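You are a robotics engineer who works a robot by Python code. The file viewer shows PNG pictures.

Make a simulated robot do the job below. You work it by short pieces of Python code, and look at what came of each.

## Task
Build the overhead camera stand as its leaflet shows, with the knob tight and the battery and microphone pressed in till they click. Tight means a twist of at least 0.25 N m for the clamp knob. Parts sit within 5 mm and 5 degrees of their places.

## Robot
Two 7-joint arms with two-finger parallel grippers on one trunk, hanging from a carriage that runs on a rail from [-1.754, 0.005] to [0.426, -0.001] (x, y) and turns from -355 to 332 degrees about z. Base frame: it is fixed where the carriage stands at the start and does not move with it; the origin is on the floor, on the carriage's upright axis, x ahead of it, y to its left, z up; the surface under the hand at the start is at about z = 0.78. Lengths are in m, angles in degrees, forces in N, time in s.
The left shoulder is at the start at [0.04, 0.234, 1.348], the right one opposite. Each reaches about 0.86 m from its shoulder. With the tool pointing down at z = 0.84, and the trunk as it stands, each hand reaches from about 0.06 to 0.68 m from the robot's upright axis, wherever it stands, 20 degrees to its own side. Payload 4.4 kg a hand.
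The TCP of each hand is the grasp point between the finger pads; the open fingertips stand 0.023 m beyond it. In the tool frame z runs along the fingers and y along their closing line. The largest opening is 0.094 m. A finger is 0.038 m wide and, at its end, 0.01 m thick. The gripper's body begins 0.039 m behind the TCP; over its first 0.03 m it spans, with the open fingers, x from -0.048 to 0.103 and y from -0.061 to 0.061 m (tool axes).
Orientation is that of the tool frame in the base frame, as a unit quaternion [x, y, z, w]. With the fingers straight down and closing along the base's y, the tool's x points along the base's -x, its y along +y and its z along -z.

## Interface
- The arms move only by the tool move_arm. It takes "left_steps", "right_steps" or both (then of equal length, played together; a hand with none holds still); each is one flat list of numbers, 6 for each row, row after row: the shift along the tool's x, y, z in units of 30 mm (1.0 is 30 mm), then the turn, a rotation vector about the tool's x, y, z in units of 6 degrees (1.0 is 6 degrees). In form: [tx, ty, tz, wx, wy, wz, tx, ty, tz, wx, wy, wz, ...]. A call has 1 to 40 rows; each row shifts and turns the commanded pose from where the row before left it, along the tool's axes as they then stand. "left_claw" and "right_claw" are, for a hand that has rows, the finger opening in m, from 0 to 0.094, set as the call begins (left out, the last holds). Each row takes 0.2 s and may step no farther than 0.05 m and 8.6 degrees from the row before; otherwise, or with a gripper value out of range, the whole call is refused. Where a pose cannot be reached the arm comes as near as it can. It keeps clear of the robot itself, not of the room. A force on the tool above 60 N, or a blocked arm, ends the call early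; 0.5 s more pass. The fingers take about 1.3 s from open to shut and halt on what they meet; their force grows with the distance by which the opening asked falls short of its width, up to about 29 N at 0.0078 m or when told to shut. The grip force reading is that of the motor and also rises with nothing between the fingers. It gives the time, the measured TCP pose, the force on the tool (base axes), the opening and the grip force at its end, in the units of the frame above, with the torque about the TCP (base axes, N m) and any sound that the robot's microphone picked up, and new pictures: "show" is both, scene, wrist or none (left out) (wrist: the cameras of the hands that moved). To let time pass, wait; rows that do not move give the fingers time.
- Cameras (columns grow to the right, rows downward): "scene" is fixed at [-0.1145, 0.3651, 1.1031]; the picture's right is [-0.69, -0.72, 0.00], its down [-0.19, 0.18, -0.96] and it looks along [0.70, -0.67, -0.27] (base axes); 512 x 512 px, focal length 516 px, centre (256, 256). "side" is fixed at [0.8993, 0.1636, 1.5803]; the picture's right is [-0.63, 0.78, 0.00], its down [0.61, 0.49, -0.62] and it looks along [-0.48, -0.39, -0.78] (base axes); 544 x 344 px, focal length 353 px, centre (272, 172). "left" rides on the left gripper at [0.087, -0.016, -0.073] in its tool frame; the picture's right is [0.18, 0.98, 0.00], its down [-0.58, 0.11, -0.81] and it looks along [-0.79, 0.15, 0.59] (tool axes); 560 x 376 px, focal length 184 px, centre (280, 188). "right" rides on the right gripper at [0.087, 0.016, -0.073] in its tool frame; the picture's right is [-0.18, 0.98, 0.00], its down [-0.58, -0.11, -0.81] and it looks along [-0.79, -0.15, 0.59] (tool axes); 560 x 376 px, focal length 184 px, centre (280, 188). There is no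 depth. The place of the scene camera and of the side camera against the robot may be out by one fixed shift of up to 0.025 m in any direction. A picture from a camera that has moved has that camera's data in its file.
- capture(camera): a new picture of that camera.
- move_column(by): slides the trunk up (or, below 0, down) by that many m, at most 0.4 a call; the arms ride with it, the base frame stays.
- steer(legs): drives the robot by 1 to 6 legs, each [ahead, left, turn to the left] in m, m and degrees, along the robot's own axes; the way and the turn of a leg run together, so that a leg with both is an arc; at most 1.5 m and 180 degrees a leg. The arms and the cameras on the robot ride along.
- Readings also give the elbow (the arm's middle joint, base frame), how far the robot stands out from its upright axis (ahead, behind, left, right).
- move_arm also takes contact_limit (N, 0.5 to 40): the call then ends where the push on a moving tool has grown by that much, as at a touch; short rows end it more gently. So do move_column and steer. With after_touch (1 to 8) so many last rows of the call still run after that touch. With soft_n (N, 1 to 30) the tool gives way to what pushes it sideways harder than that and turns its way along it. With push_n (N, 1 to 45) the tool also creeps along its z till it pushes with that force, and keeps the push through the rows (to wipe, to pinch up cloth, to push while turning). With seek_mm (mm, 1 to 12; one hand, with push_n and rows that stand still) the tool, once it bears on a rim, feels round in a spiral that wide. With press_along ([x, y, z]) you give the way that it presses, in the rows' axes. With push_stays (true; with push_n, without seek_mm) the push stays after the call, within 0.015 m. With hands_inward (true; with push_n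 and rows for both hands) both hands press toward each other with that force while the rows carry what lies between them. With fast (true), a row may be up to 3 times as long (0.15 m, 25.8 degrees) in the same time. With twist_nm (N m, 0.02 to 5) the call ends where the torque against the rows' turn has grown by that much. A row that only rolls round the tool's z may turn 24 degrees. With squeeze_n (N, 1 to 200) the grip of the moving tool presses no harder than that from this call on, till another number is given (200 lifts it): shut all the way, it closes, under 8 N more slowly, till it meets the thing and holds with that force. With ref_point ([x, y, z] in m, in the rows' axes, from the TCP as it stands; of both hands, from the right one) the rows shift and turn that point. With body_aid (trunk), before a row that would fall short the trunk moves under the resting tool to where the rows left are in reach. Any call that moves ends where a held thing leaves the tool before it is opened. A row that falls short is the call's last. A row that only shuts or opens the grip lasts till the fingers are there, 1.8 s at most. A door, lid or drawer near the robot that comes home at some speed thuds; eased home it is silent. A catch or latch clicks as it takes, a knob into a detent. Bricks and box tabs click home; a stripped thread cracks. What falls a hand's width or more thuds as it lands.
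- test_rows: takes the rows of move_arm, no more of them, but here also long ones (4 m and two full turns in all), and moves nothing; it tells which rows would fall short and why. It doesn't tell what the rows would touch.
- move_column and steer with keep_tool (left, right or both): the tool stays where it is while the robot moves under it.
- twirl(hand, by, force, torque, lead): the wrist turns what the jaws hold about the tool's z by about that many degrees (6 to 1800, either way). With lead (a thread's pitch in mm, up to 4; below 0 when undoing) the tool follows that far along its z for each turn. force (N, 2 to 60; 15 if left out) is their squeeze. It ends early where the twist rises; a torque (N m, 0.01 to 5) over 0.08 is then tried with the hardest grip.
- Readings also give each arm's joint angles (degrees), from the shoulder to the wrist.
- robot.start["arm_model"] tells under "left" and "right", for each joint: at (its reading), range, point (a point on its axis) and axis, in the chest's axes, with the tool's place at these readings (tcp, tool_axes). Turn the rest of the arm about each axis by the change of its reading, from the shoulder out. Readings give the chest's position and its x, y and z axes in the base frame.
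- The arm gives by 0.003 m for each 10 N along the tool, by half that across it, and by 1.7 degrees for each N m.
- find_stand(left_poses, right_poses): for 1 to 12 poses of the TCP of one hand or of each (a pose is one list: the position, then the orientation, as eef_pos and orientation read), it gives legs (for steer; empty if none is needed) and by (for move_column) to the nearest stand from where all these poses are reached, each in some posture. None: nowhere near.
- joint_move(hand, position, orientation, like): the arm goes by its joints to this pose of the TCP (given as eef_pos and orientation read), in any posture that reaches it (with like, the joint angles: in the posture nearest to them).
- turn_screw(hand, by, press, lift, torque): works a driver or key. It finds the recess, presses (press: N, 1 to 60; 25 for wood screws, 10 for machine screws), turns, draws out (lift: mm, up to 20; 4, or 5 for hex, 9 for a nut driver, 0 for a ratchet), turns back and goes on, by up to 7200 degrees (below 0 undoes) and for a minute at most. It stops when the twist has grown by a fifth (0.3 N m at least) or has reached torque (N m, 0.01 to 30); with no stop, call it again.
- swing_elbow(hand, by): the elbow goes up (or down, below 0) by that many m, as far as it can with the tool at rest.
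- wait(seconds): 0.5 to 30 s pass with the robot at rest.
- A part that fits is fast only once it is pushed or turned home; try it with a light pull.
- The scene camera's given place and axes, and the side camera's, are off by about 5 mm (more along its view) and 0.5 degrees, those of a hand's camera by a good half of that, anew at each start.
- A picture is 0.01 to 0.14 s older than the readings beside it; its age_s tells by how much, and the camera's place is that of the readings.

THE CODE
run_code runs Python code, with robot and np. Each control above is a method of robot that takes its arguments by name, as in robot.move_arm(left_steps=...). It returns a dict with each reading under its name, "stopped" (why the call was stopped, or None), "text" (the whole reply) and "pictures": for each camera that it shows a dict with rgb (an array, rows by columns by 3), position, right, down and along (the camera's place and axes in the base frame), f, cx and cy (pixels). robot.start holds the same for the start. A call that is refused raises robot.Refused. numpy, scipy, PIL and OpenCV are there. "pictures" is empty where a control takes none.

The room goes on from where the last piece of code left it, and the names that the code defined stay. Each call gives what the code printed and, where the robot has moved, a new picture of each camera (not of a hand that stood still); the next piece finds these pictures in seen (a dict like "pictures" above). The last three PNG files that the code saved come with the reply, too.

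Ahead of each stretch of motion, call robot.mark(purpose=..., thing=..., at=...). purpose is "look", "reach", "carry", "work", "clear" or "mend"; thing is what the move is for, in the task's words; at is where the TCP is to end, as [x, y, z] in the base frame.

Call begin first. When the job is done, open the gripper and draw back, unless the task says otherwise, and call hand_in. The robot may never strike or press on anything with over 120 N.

Request:
begin()

```text
The code runs in /workdir/runs/start0.
t: 0.0
left_eef_pos: [0.4471, -0.0244, 1.0652]
left_orientation: [0.0, 1.0, -0.001, 0.0]
left_force: [-0.4, -0.4, 0.3]
left_ft_torque: [-0.02, -0.02, 0.01]
left_grip_width: 0.0938
left_gripper_force: 0.0
left_joint angles: [47.7, 7.3, -58.8, 100.3, 48.4, -115.2, 71.3]
left_elbow: [0.3266, 0.2538, 1.1085]
right_eef_pos: [0.4341, -0.453, 1.093]
right_orientation: [0.0, 1.0, -0.002, 0.0]
right_force: [-0.6, 0.2, -0.5]
right_ft_torque: [0.0, 0.03, -0.02]
right_grip_width: 0.0939
right_gripper_force: 0.0
right_joint angles: [23.5, 65.5, -21.8, 108.7, 69.6, -100.3, 26.3]
right_elbow: [0.134, -0.5717, 1.2062]
trunk travel left (down, up): [-0.485, 0.285]
robot x, y, heading: [0.0009, -0.0026, -0.1]
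stands out: [0.497, 0.094, 0.324, 0.651]
chest position: [0.0007, 0.0004, 1.3471]
chest axes: [[1.0, 0.0, 0.0], [0.0, 1.0, 0.0], [0.0, 0.0, 1.0]]
at 0 s; pictures: scene, right, left, side
```

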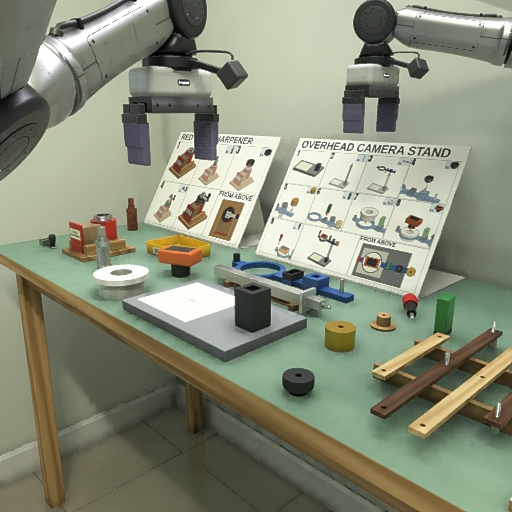

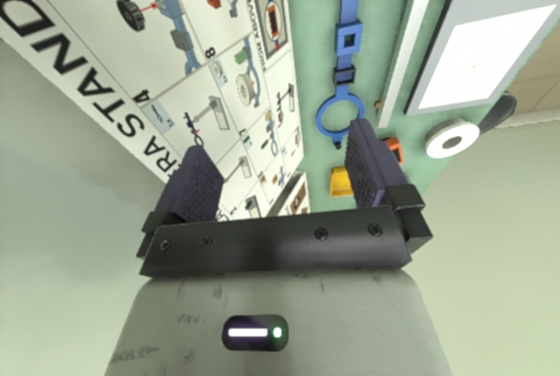

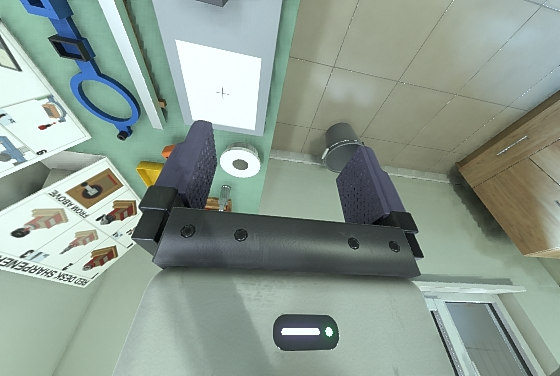

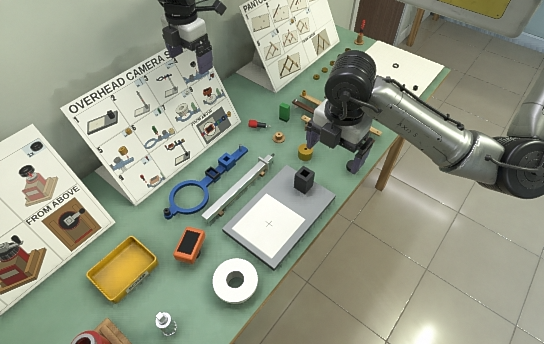

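```python
from PIL import Image
import cv2, os
print(robot.start.keys())
print(robot.start['arm_model'])
P = {c: robot.capture(camera=c)['pictures'][c] for c in ['scene','side','left','right']}
for c in P: print(c, {k:(v if k!='rgb' else v.shape) for k,v in P[c].items()})
def crop(p, box, s, name):
    im = Image.fromarray(p['rgb'] if isinstance(p,dict) else p).crop(box)
    im = im.resize((int(im.width*s), int(im.height*s)), Image.LANCZOS); im.save(name)
crop(P['scene'], (250,130,480,300), 6, 'a.png')
crop(P['side'], (50,40,250,210), 6, 'b.png')
crop(P['right'], (0,0,320,230), 4, 'c.png')
```

```text
dict_keys(['stopped', 'text', 't', 'left_eef_pos', 'left_orientation', 'left_force', 'left_ft_torque', 'left_grip_width', 'left_gripper_force', 'left_joint angles', 'left_elbow', 'right_eef_pos', 'right_orientation', 'right_force', 'right_ft_torque', 'right_grip_width', 'right_gripper_force', 'right_joint angles', 'right_elbow', 'trunk travel left (down, up)', 'robot x, y, heading', 'stands out', 'chest position', 'chest axes', 'pictures', 'arm_model'])
{'left': {'at': [47.75, 7.26, -58.76, 100.27, 48.41, -115.17, 71.25], 'range': [[-66.0, 170.0], [-23.0, 147.0], [-147.0, 147.0], [2.0, 144.0], [-164.0, 164.0], [-115.0, 115.0], [-172.0, 172.0]], 'point': [[0.04, 0.1614, 0.0], [0.04, 0.2344, 0.0], [0.1225, 0.2485, -0.0749], [0.3284, 0.2552, -0.24], [0.3837, 0.165, -0.2146], [0.4481, -0.0247, -0.1204], [0.4481, -0.0247, -0.1754]], 'axis': [[0.0, -1.0, 0.0], [0.6724, 0.0, 0.7402], [-0.7342, -0.1264, 0.667], [-0.5264, -0.5145, -0.6769], [-0.291, 0.8571, -0.4251], [-0.9469, -0.3215, 0.0], [0.0, -0.0001, 1.0]], 'slides': [False, False, False, False, False, False, False], 'tcp': [0.4481, -0.0246, -0.2824], 'tool_axes': [[-1.0, -0.0001, 0.0], [-0.0001, 1.0, 0.0001], [0.0, 0.0001, -1.0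]]}, 'right': {'at': [23.5, 65.46, -21.83, 108.67, 69.62, -100.31, 26.34], 'range': [[-66.0, 170.0], [-23.0, 147.0], [-147.0, 147.0], [2.0, 144.0], [-164.0, 164.0], [-115.0, 115.0], [-172.0, 172.0]], 'point': [[0.04, -0.1614, 0.0], [0.04, -0.2343, 0.0], [0.0586, -0.3365, -0.0428], [0.1329, -0.5702, -0.1408], [0.2394, -0.55, -0.1328], [0.4345, -0.4532, -0.0933], [0.4345, -0.4532, -0.1483]], 'axis': [[0.0, -1.0, 0.0], [-0.9171, 0.0, -0.3987], [0.1656, -0.9097, -0.3809], [0.0044, -0.3856, 0.9227], [0.8812, 0.4376, 0.1787], [0.4446, -0.8957, 0.0011], [0.0002, -0.0011, -1.0]], 'slides': [False, False, False, False, False, False, False], 'tcp': [0.4345, -0.4533, -0.2553], 'tool_axes': [[-1.0, -0.0009, -0.0002], [-0.0009, 1.0, -0.0011], [0.0002, -0.0011, -1.0]]}}
scene {'position': array([-0.1145,  0.3651,  1.1031]), 'right': array([-0.6927, -0.7212,  0.    ]), 'down': array([-0.1912,  0.1836, -0.9642]), 'along': array([ 0.6954, -0.6679, -0.2651]), 'f': 516.0, 'cx': 256.0, 'cy': 256.0, 'age_s': 0.058, 'rgb': (512, 512, 3)}
side {'position': array([0.8993, 0.1636, 1.5803]), 'right': array([-0.6253,  0.7804,  0.    ]), 'down': array([ 0.612 ,  0.4904, -0.6205]), 'along': array([-0.4842, -0.388 , -0.7842]), 'f': 352.8, 'cx': 272.0, 'cy': 172.0, 'age_s': 0.061, 'rgb': (344, 544, 3)}
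left {'position': array([ 0.3621, -0.0415,  1.1396]), 'right': array([-1.836e-01,  9.830e-01,  2.000e-04]), 'down': array([0.5819, 0.1085, 0.806 ]), 'along': array([ 0.7922,  0.148 , -0.592 ]), 'f': 183.5, 'cx': 280.0, 'cy': 188.0, 'age_s': 0.02, 'rgb': (376, 560, 3)}
right {'position': array([ 0.347 , -0.4364,  1.1679]), 'right': array([1.828e-01, 9.832e-01, 3.000e-04]), 'down': array([ 0.5815, -0.1083,  0.8062]), 'along': array([ 0.7927, -0.1473, -0.5916]), 'f': 183.5, 'cx': 280.0, 'cy': 188.0, 'age_s': 0.033, 'rgb': (376, 560, 3)}
at 0 s; pictures: a.png, b.png, c.png
```

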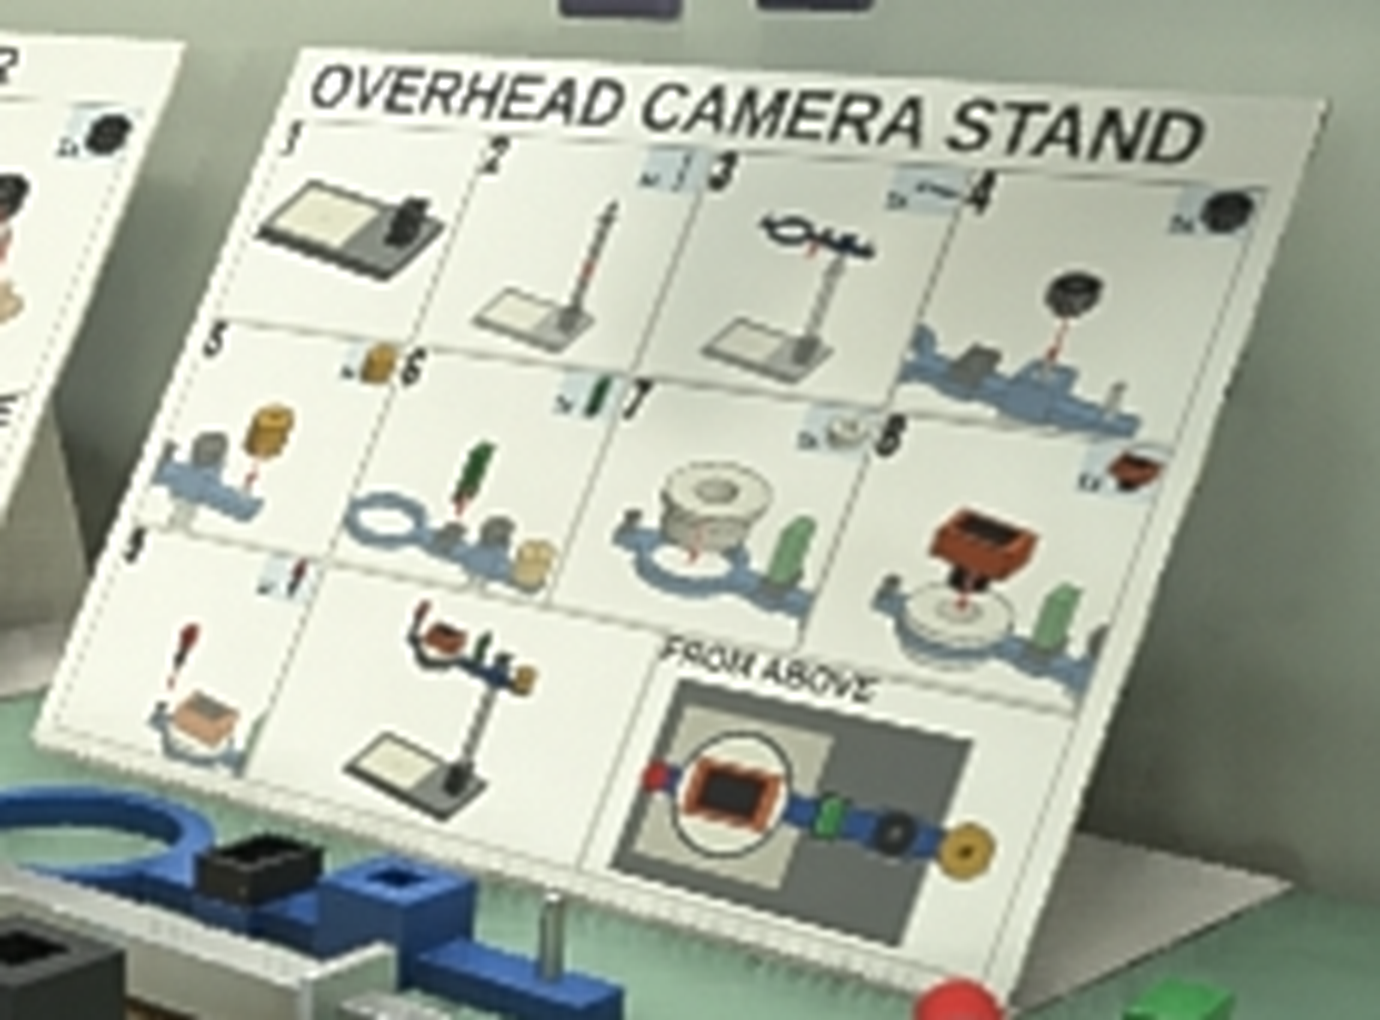

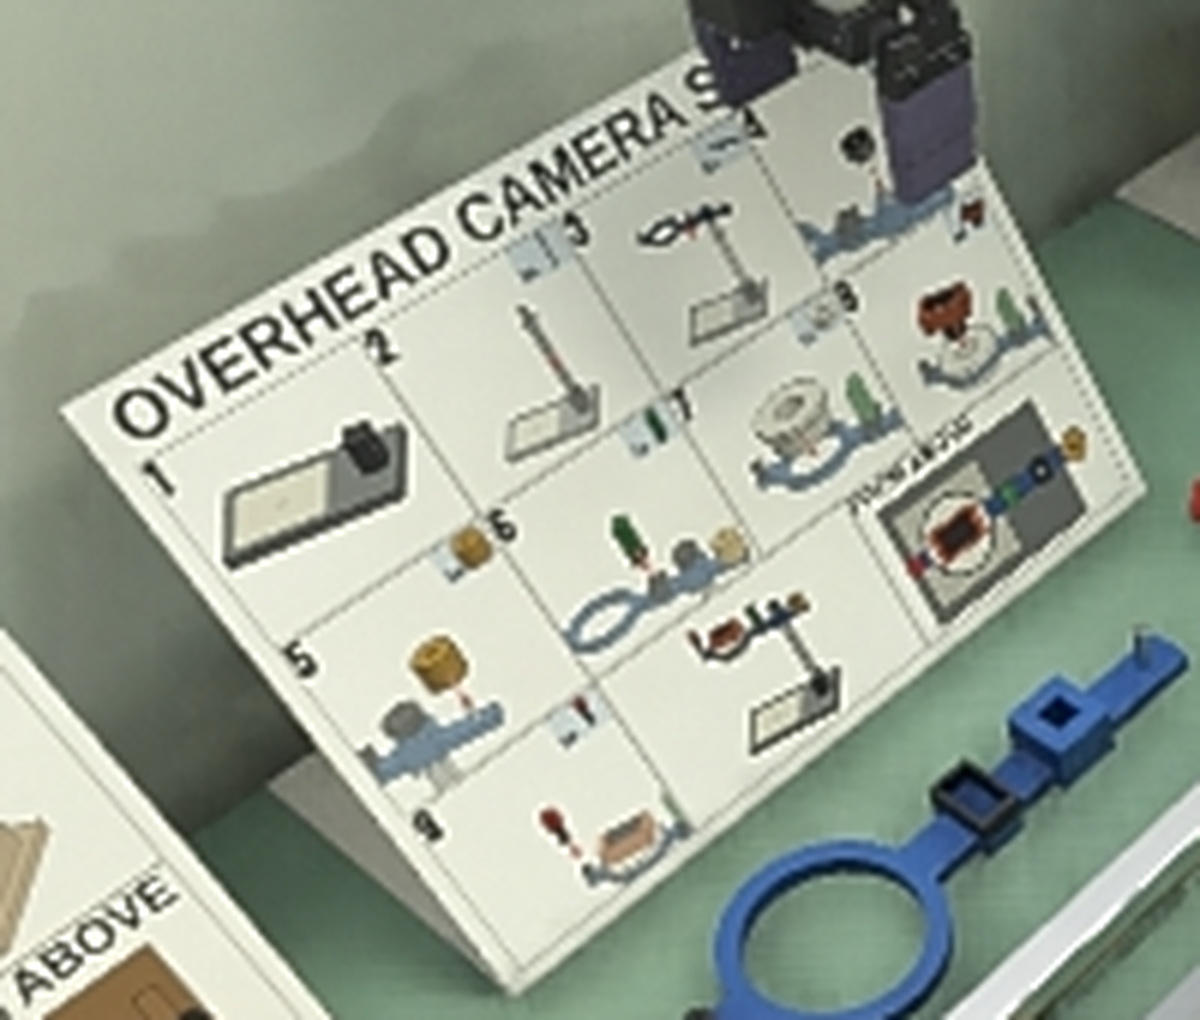

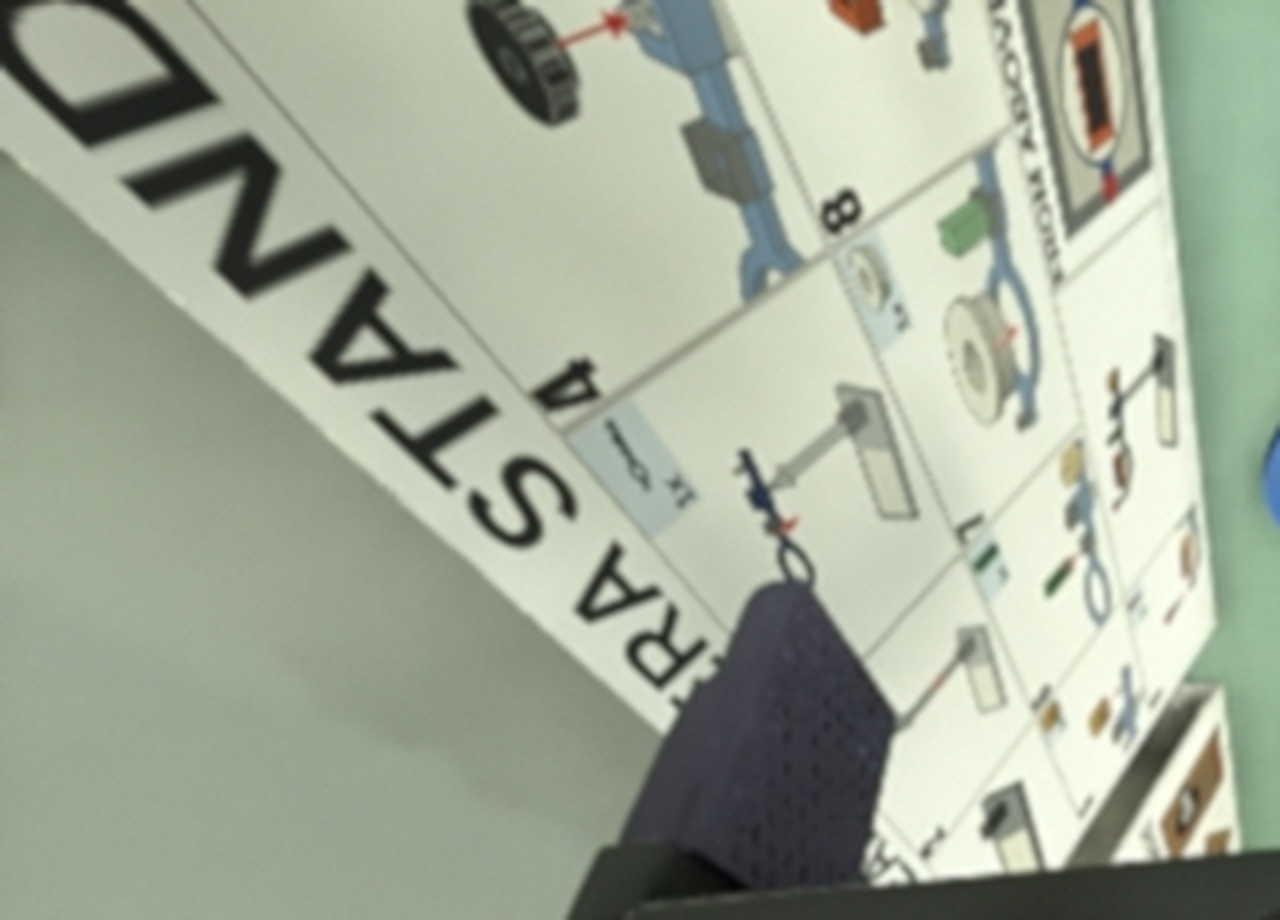

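```python
crop(P['scene'], (80,230,290,370), 7, 'a.png')
crop(P['scene'], (260,250,470,410), 7, 'b.png')
crop(P['side'], (150,90,350,315), 6, 'c.png')
```

```text
at 0 s; pictures: a.png, b.png, c.png
```

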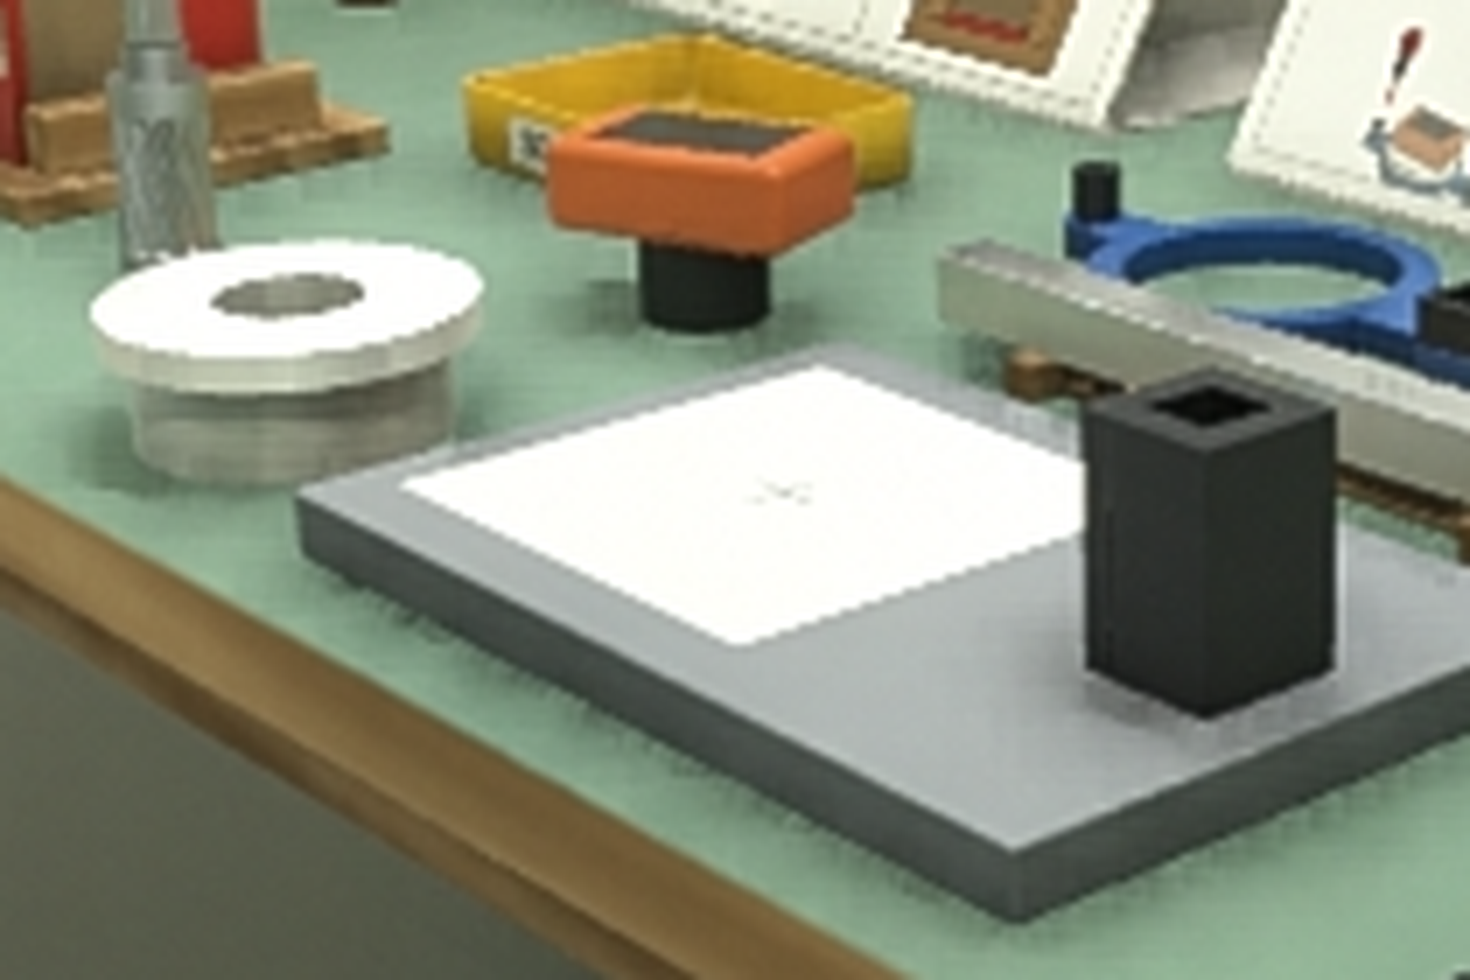

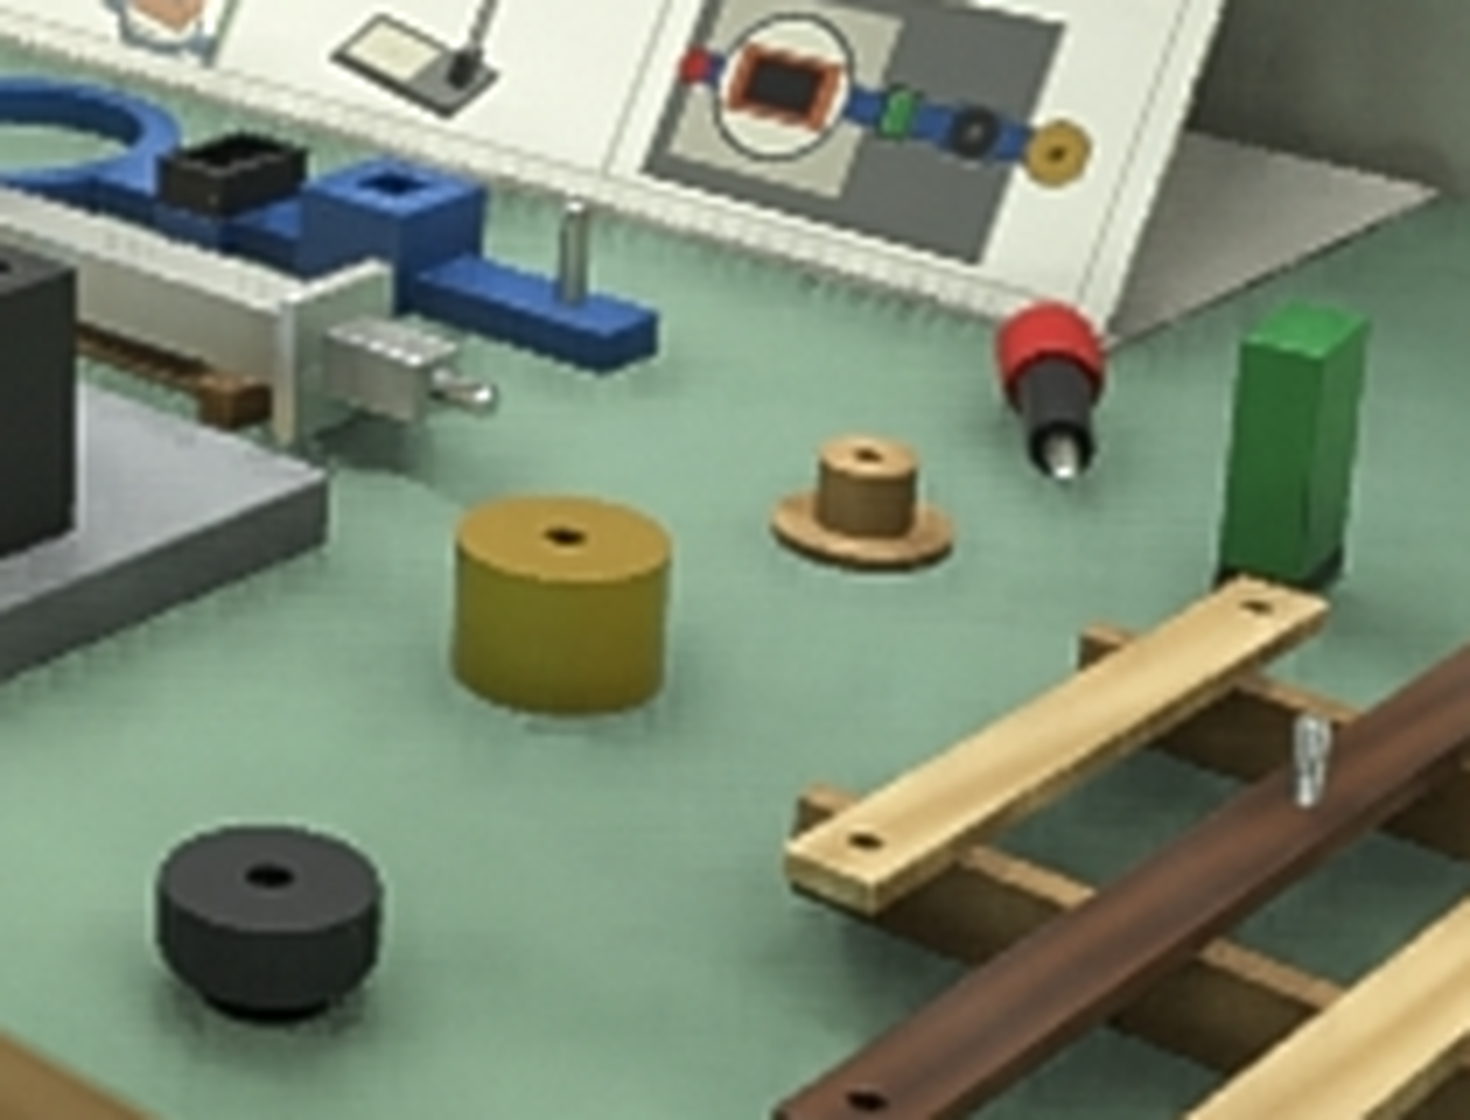

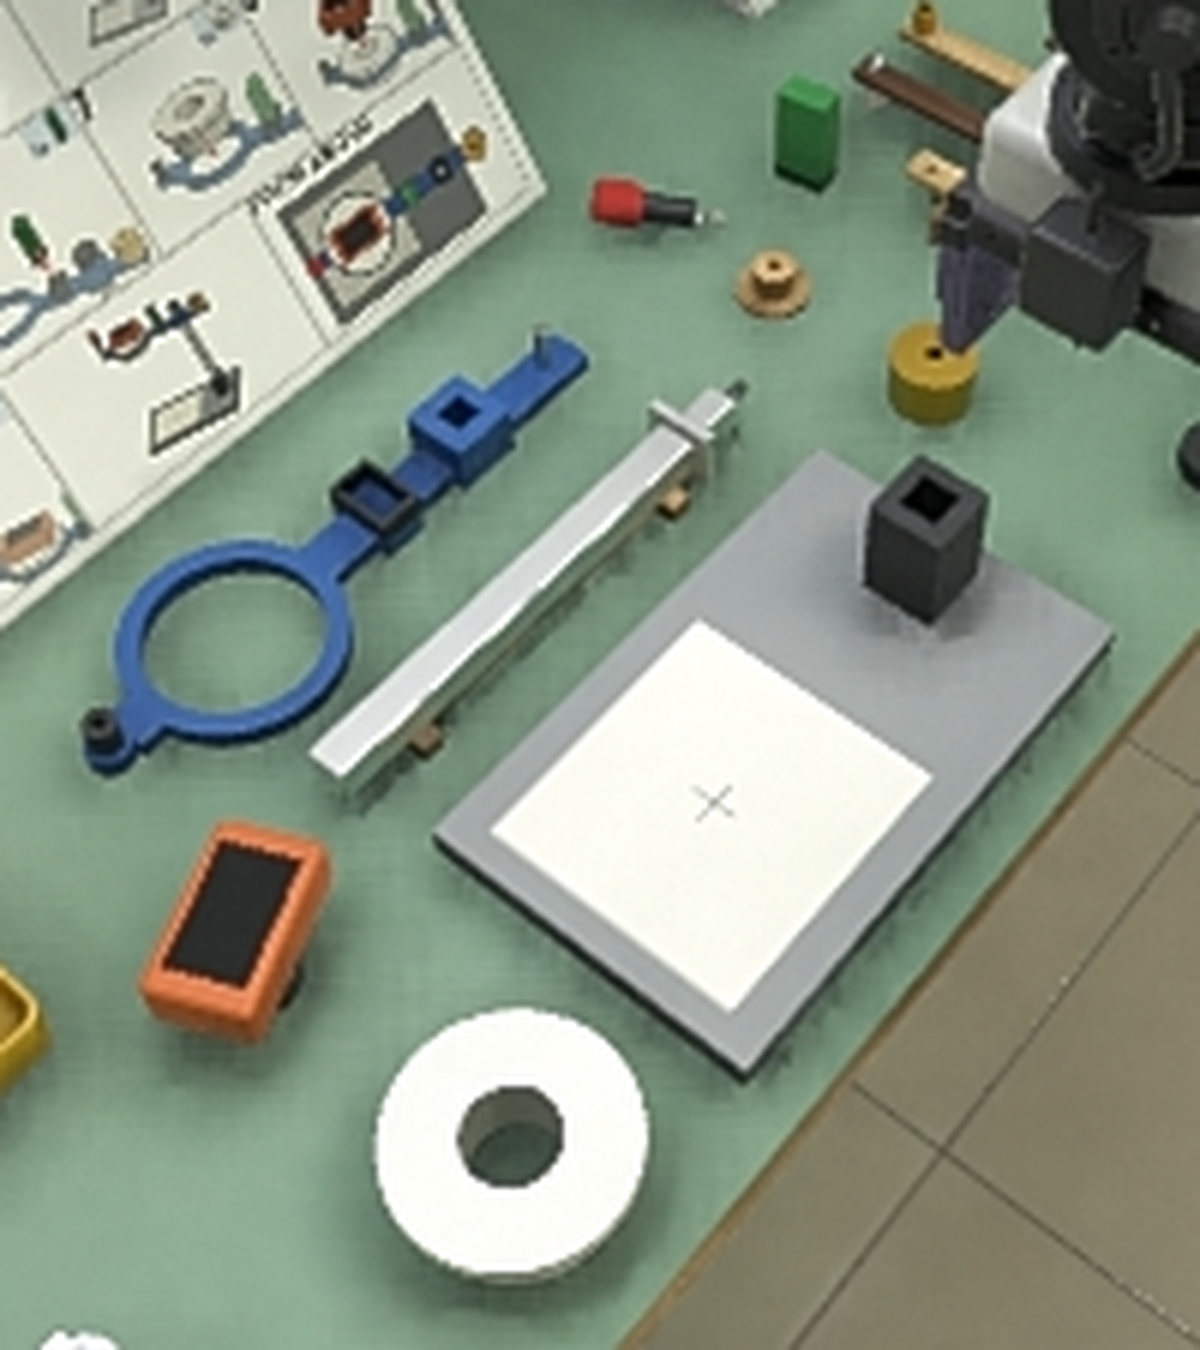

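```python
from scipy.spatial.transform import Rotation as Rot
from scipy.optimize import least_squares
from PIL import ImageDraw
np.set_printoptions(precision=4, suppress=True, linewidth=160)
def cap(c, n=8):
    ps=[robot.capture(camera=c)['pictures'][c] for _ in range(n)]
    p=dict(ps[0]); A=np.stack([q['rgb'].astype(float) for q in ps])
    p['f32']=A.mean(0); p['rgb']=np.clip(A.mean(0)+.5,0,255).astype(np.uint8); p['std']=A.std(0).mean()
    return p
P0={c:cap(c,12) for c in ['scene','side','left','right']}
print({c:P0[c]['std'] for c in P0})
def zoom(p, box, s, name, grid=10, pts=None, lines=None, gamma=1.0):
    x0,y0,x1,y1=box
    a=(p['f32'] if 'f32' in p else p['rgb'].astype(float))
    a=255*(a/255)**gamma
    M=np.array([[s,0,(-x0+0.5)*s-0.5],[0,s,(-y0+0.5)*s-0.5]],float)
    b=cv2.warpAffine(a.astype(np.float32),M,(int((x1-x0)*s),int((y1-y0)*s)),flags=cv2.INTER_CUBIC)
    im=Image.fromarray(np.clip(b,0,255).astype(np.uint8)); d=ImageDraw.Draw(im)
    # continuous coords: pixel i covers [i,i+1)
    if grid:
        for x in range((x0//grid+1)*grid,x1,grid):
            d.line([((x-x0)*s,0),((x-x0)*s,8)],fill=(255,0,255)); d.text(((x-x0)*s+2,8),str(x),fill=(255,0,255))
        for y in range((y0//grid+1)*grid,y1,grid):
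            d.line([(0,(y-y0)*s),(8,(y-y0)*s)],fill=(255,0,255)); d.text((10,(y-y0)*s-4),str(y),fill=(255,0,255))
    if lines is not None:
        for L in lines:
            d.line([((u-x0)*s,(v-y0)*s) for u,v in L],fill=(255,0,0),width=1)
    if pts is not None:
        for u,v in pts:
            X,Y=(u-x0)*s,(v-y0)*s
            d.line([(X-5,Y),(X+5,Y)],fill=(255,0,0)); d.line([(X,Y-5),(X,Y+5)],fill=(255,0,0))
    im.save(name)
zoom(P0['left'],(30,0,300,220),5,'a.png')
zoom(P0['right'],(300,0,540,210),5,'b.png')
zoom(P0['side'],(215,140,345,280),9,'c.png')
```

```text
{'scene': np.float64(0.7149227980608938), 'side': np.float64(0.7212736583182453), 'left': np.float64(4.228126035259291), 'right': np.float64(5.922544145731583)}
at 0 s; pictures: a.png, b.png, c.png
```

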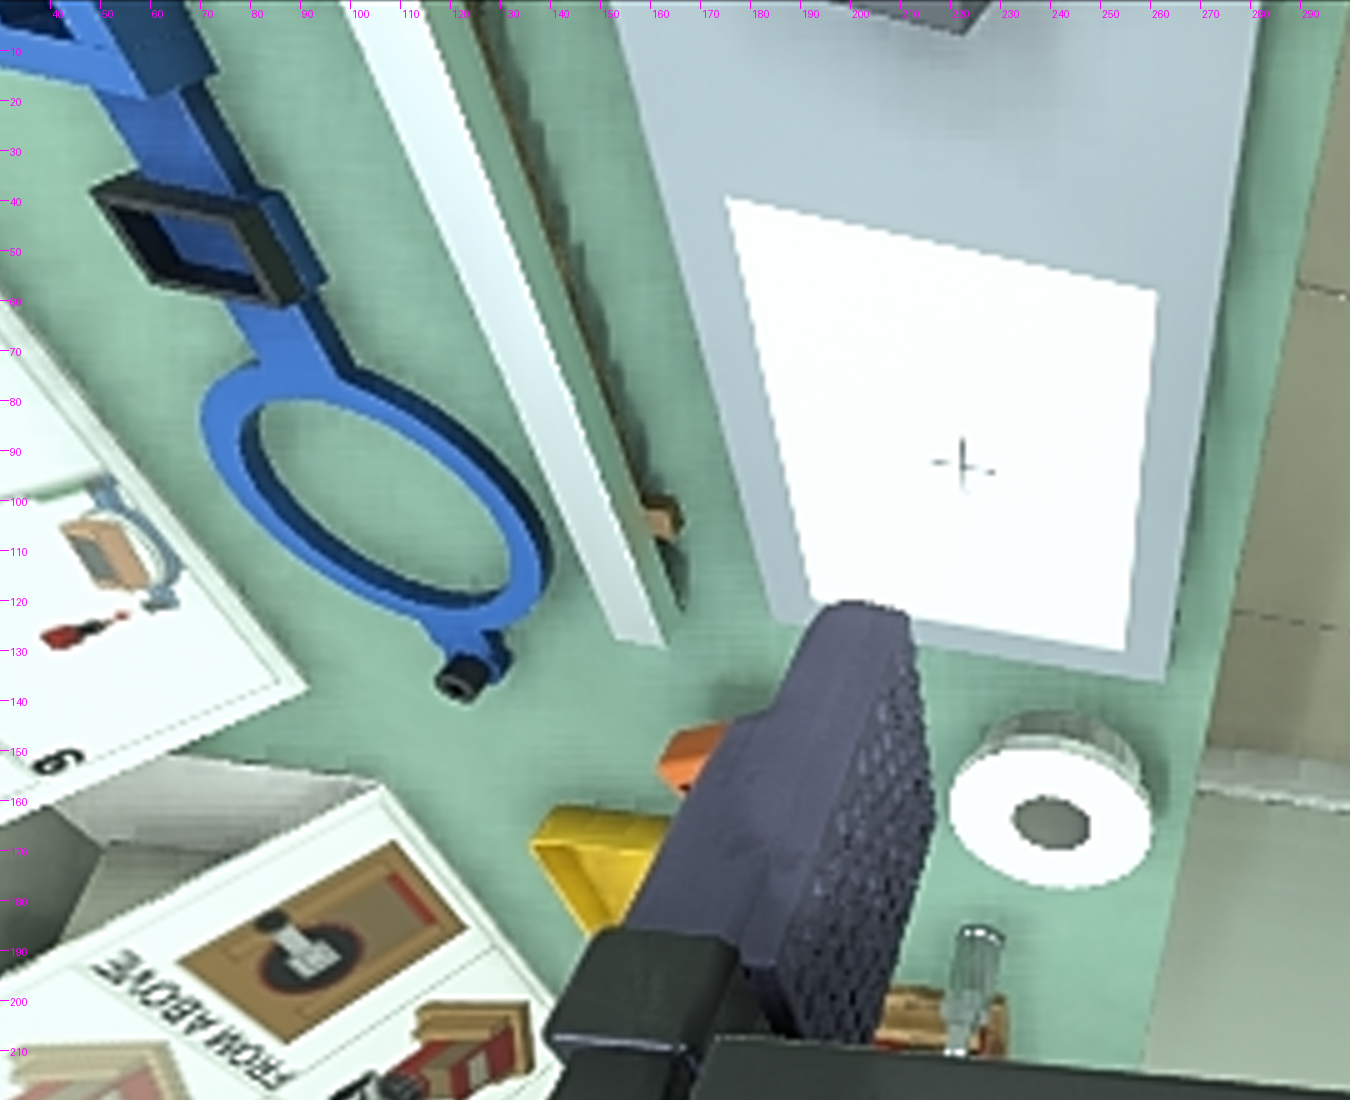

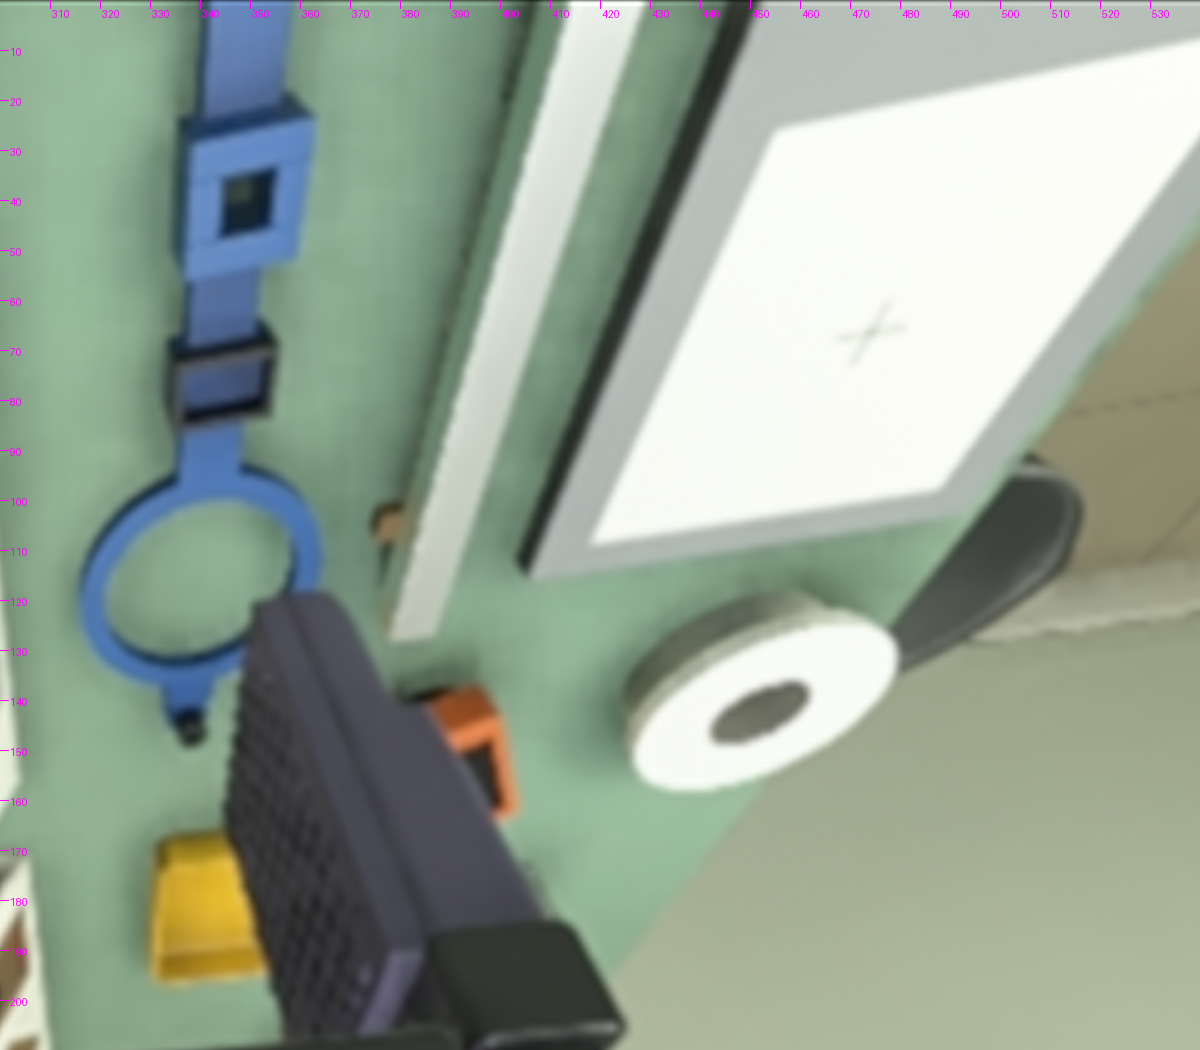

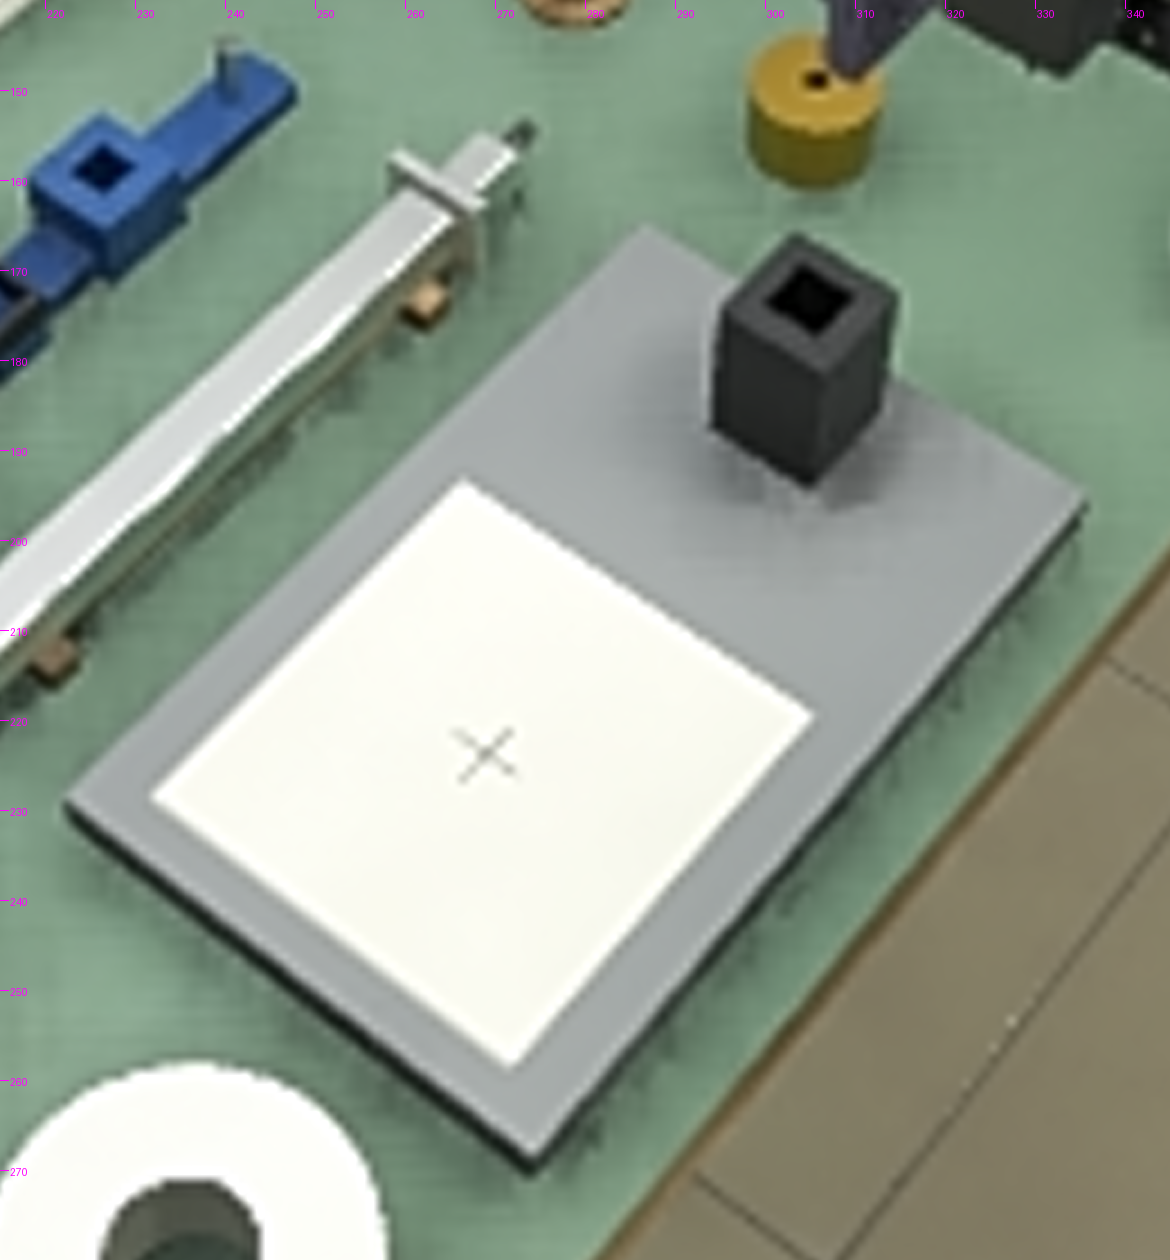

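```python
zoom(P0['scene'],(110,235,250,365),10,'a.png')
zoom(P0['scene'],(220,250,360,365),10,'b.png',gamma=0.7)
zoom(P0['side'],(155,140,285,275),10,'c.png',gamma=0.8)
```

```text
at 0 s; pictures: a.png, b.png, c.png
```

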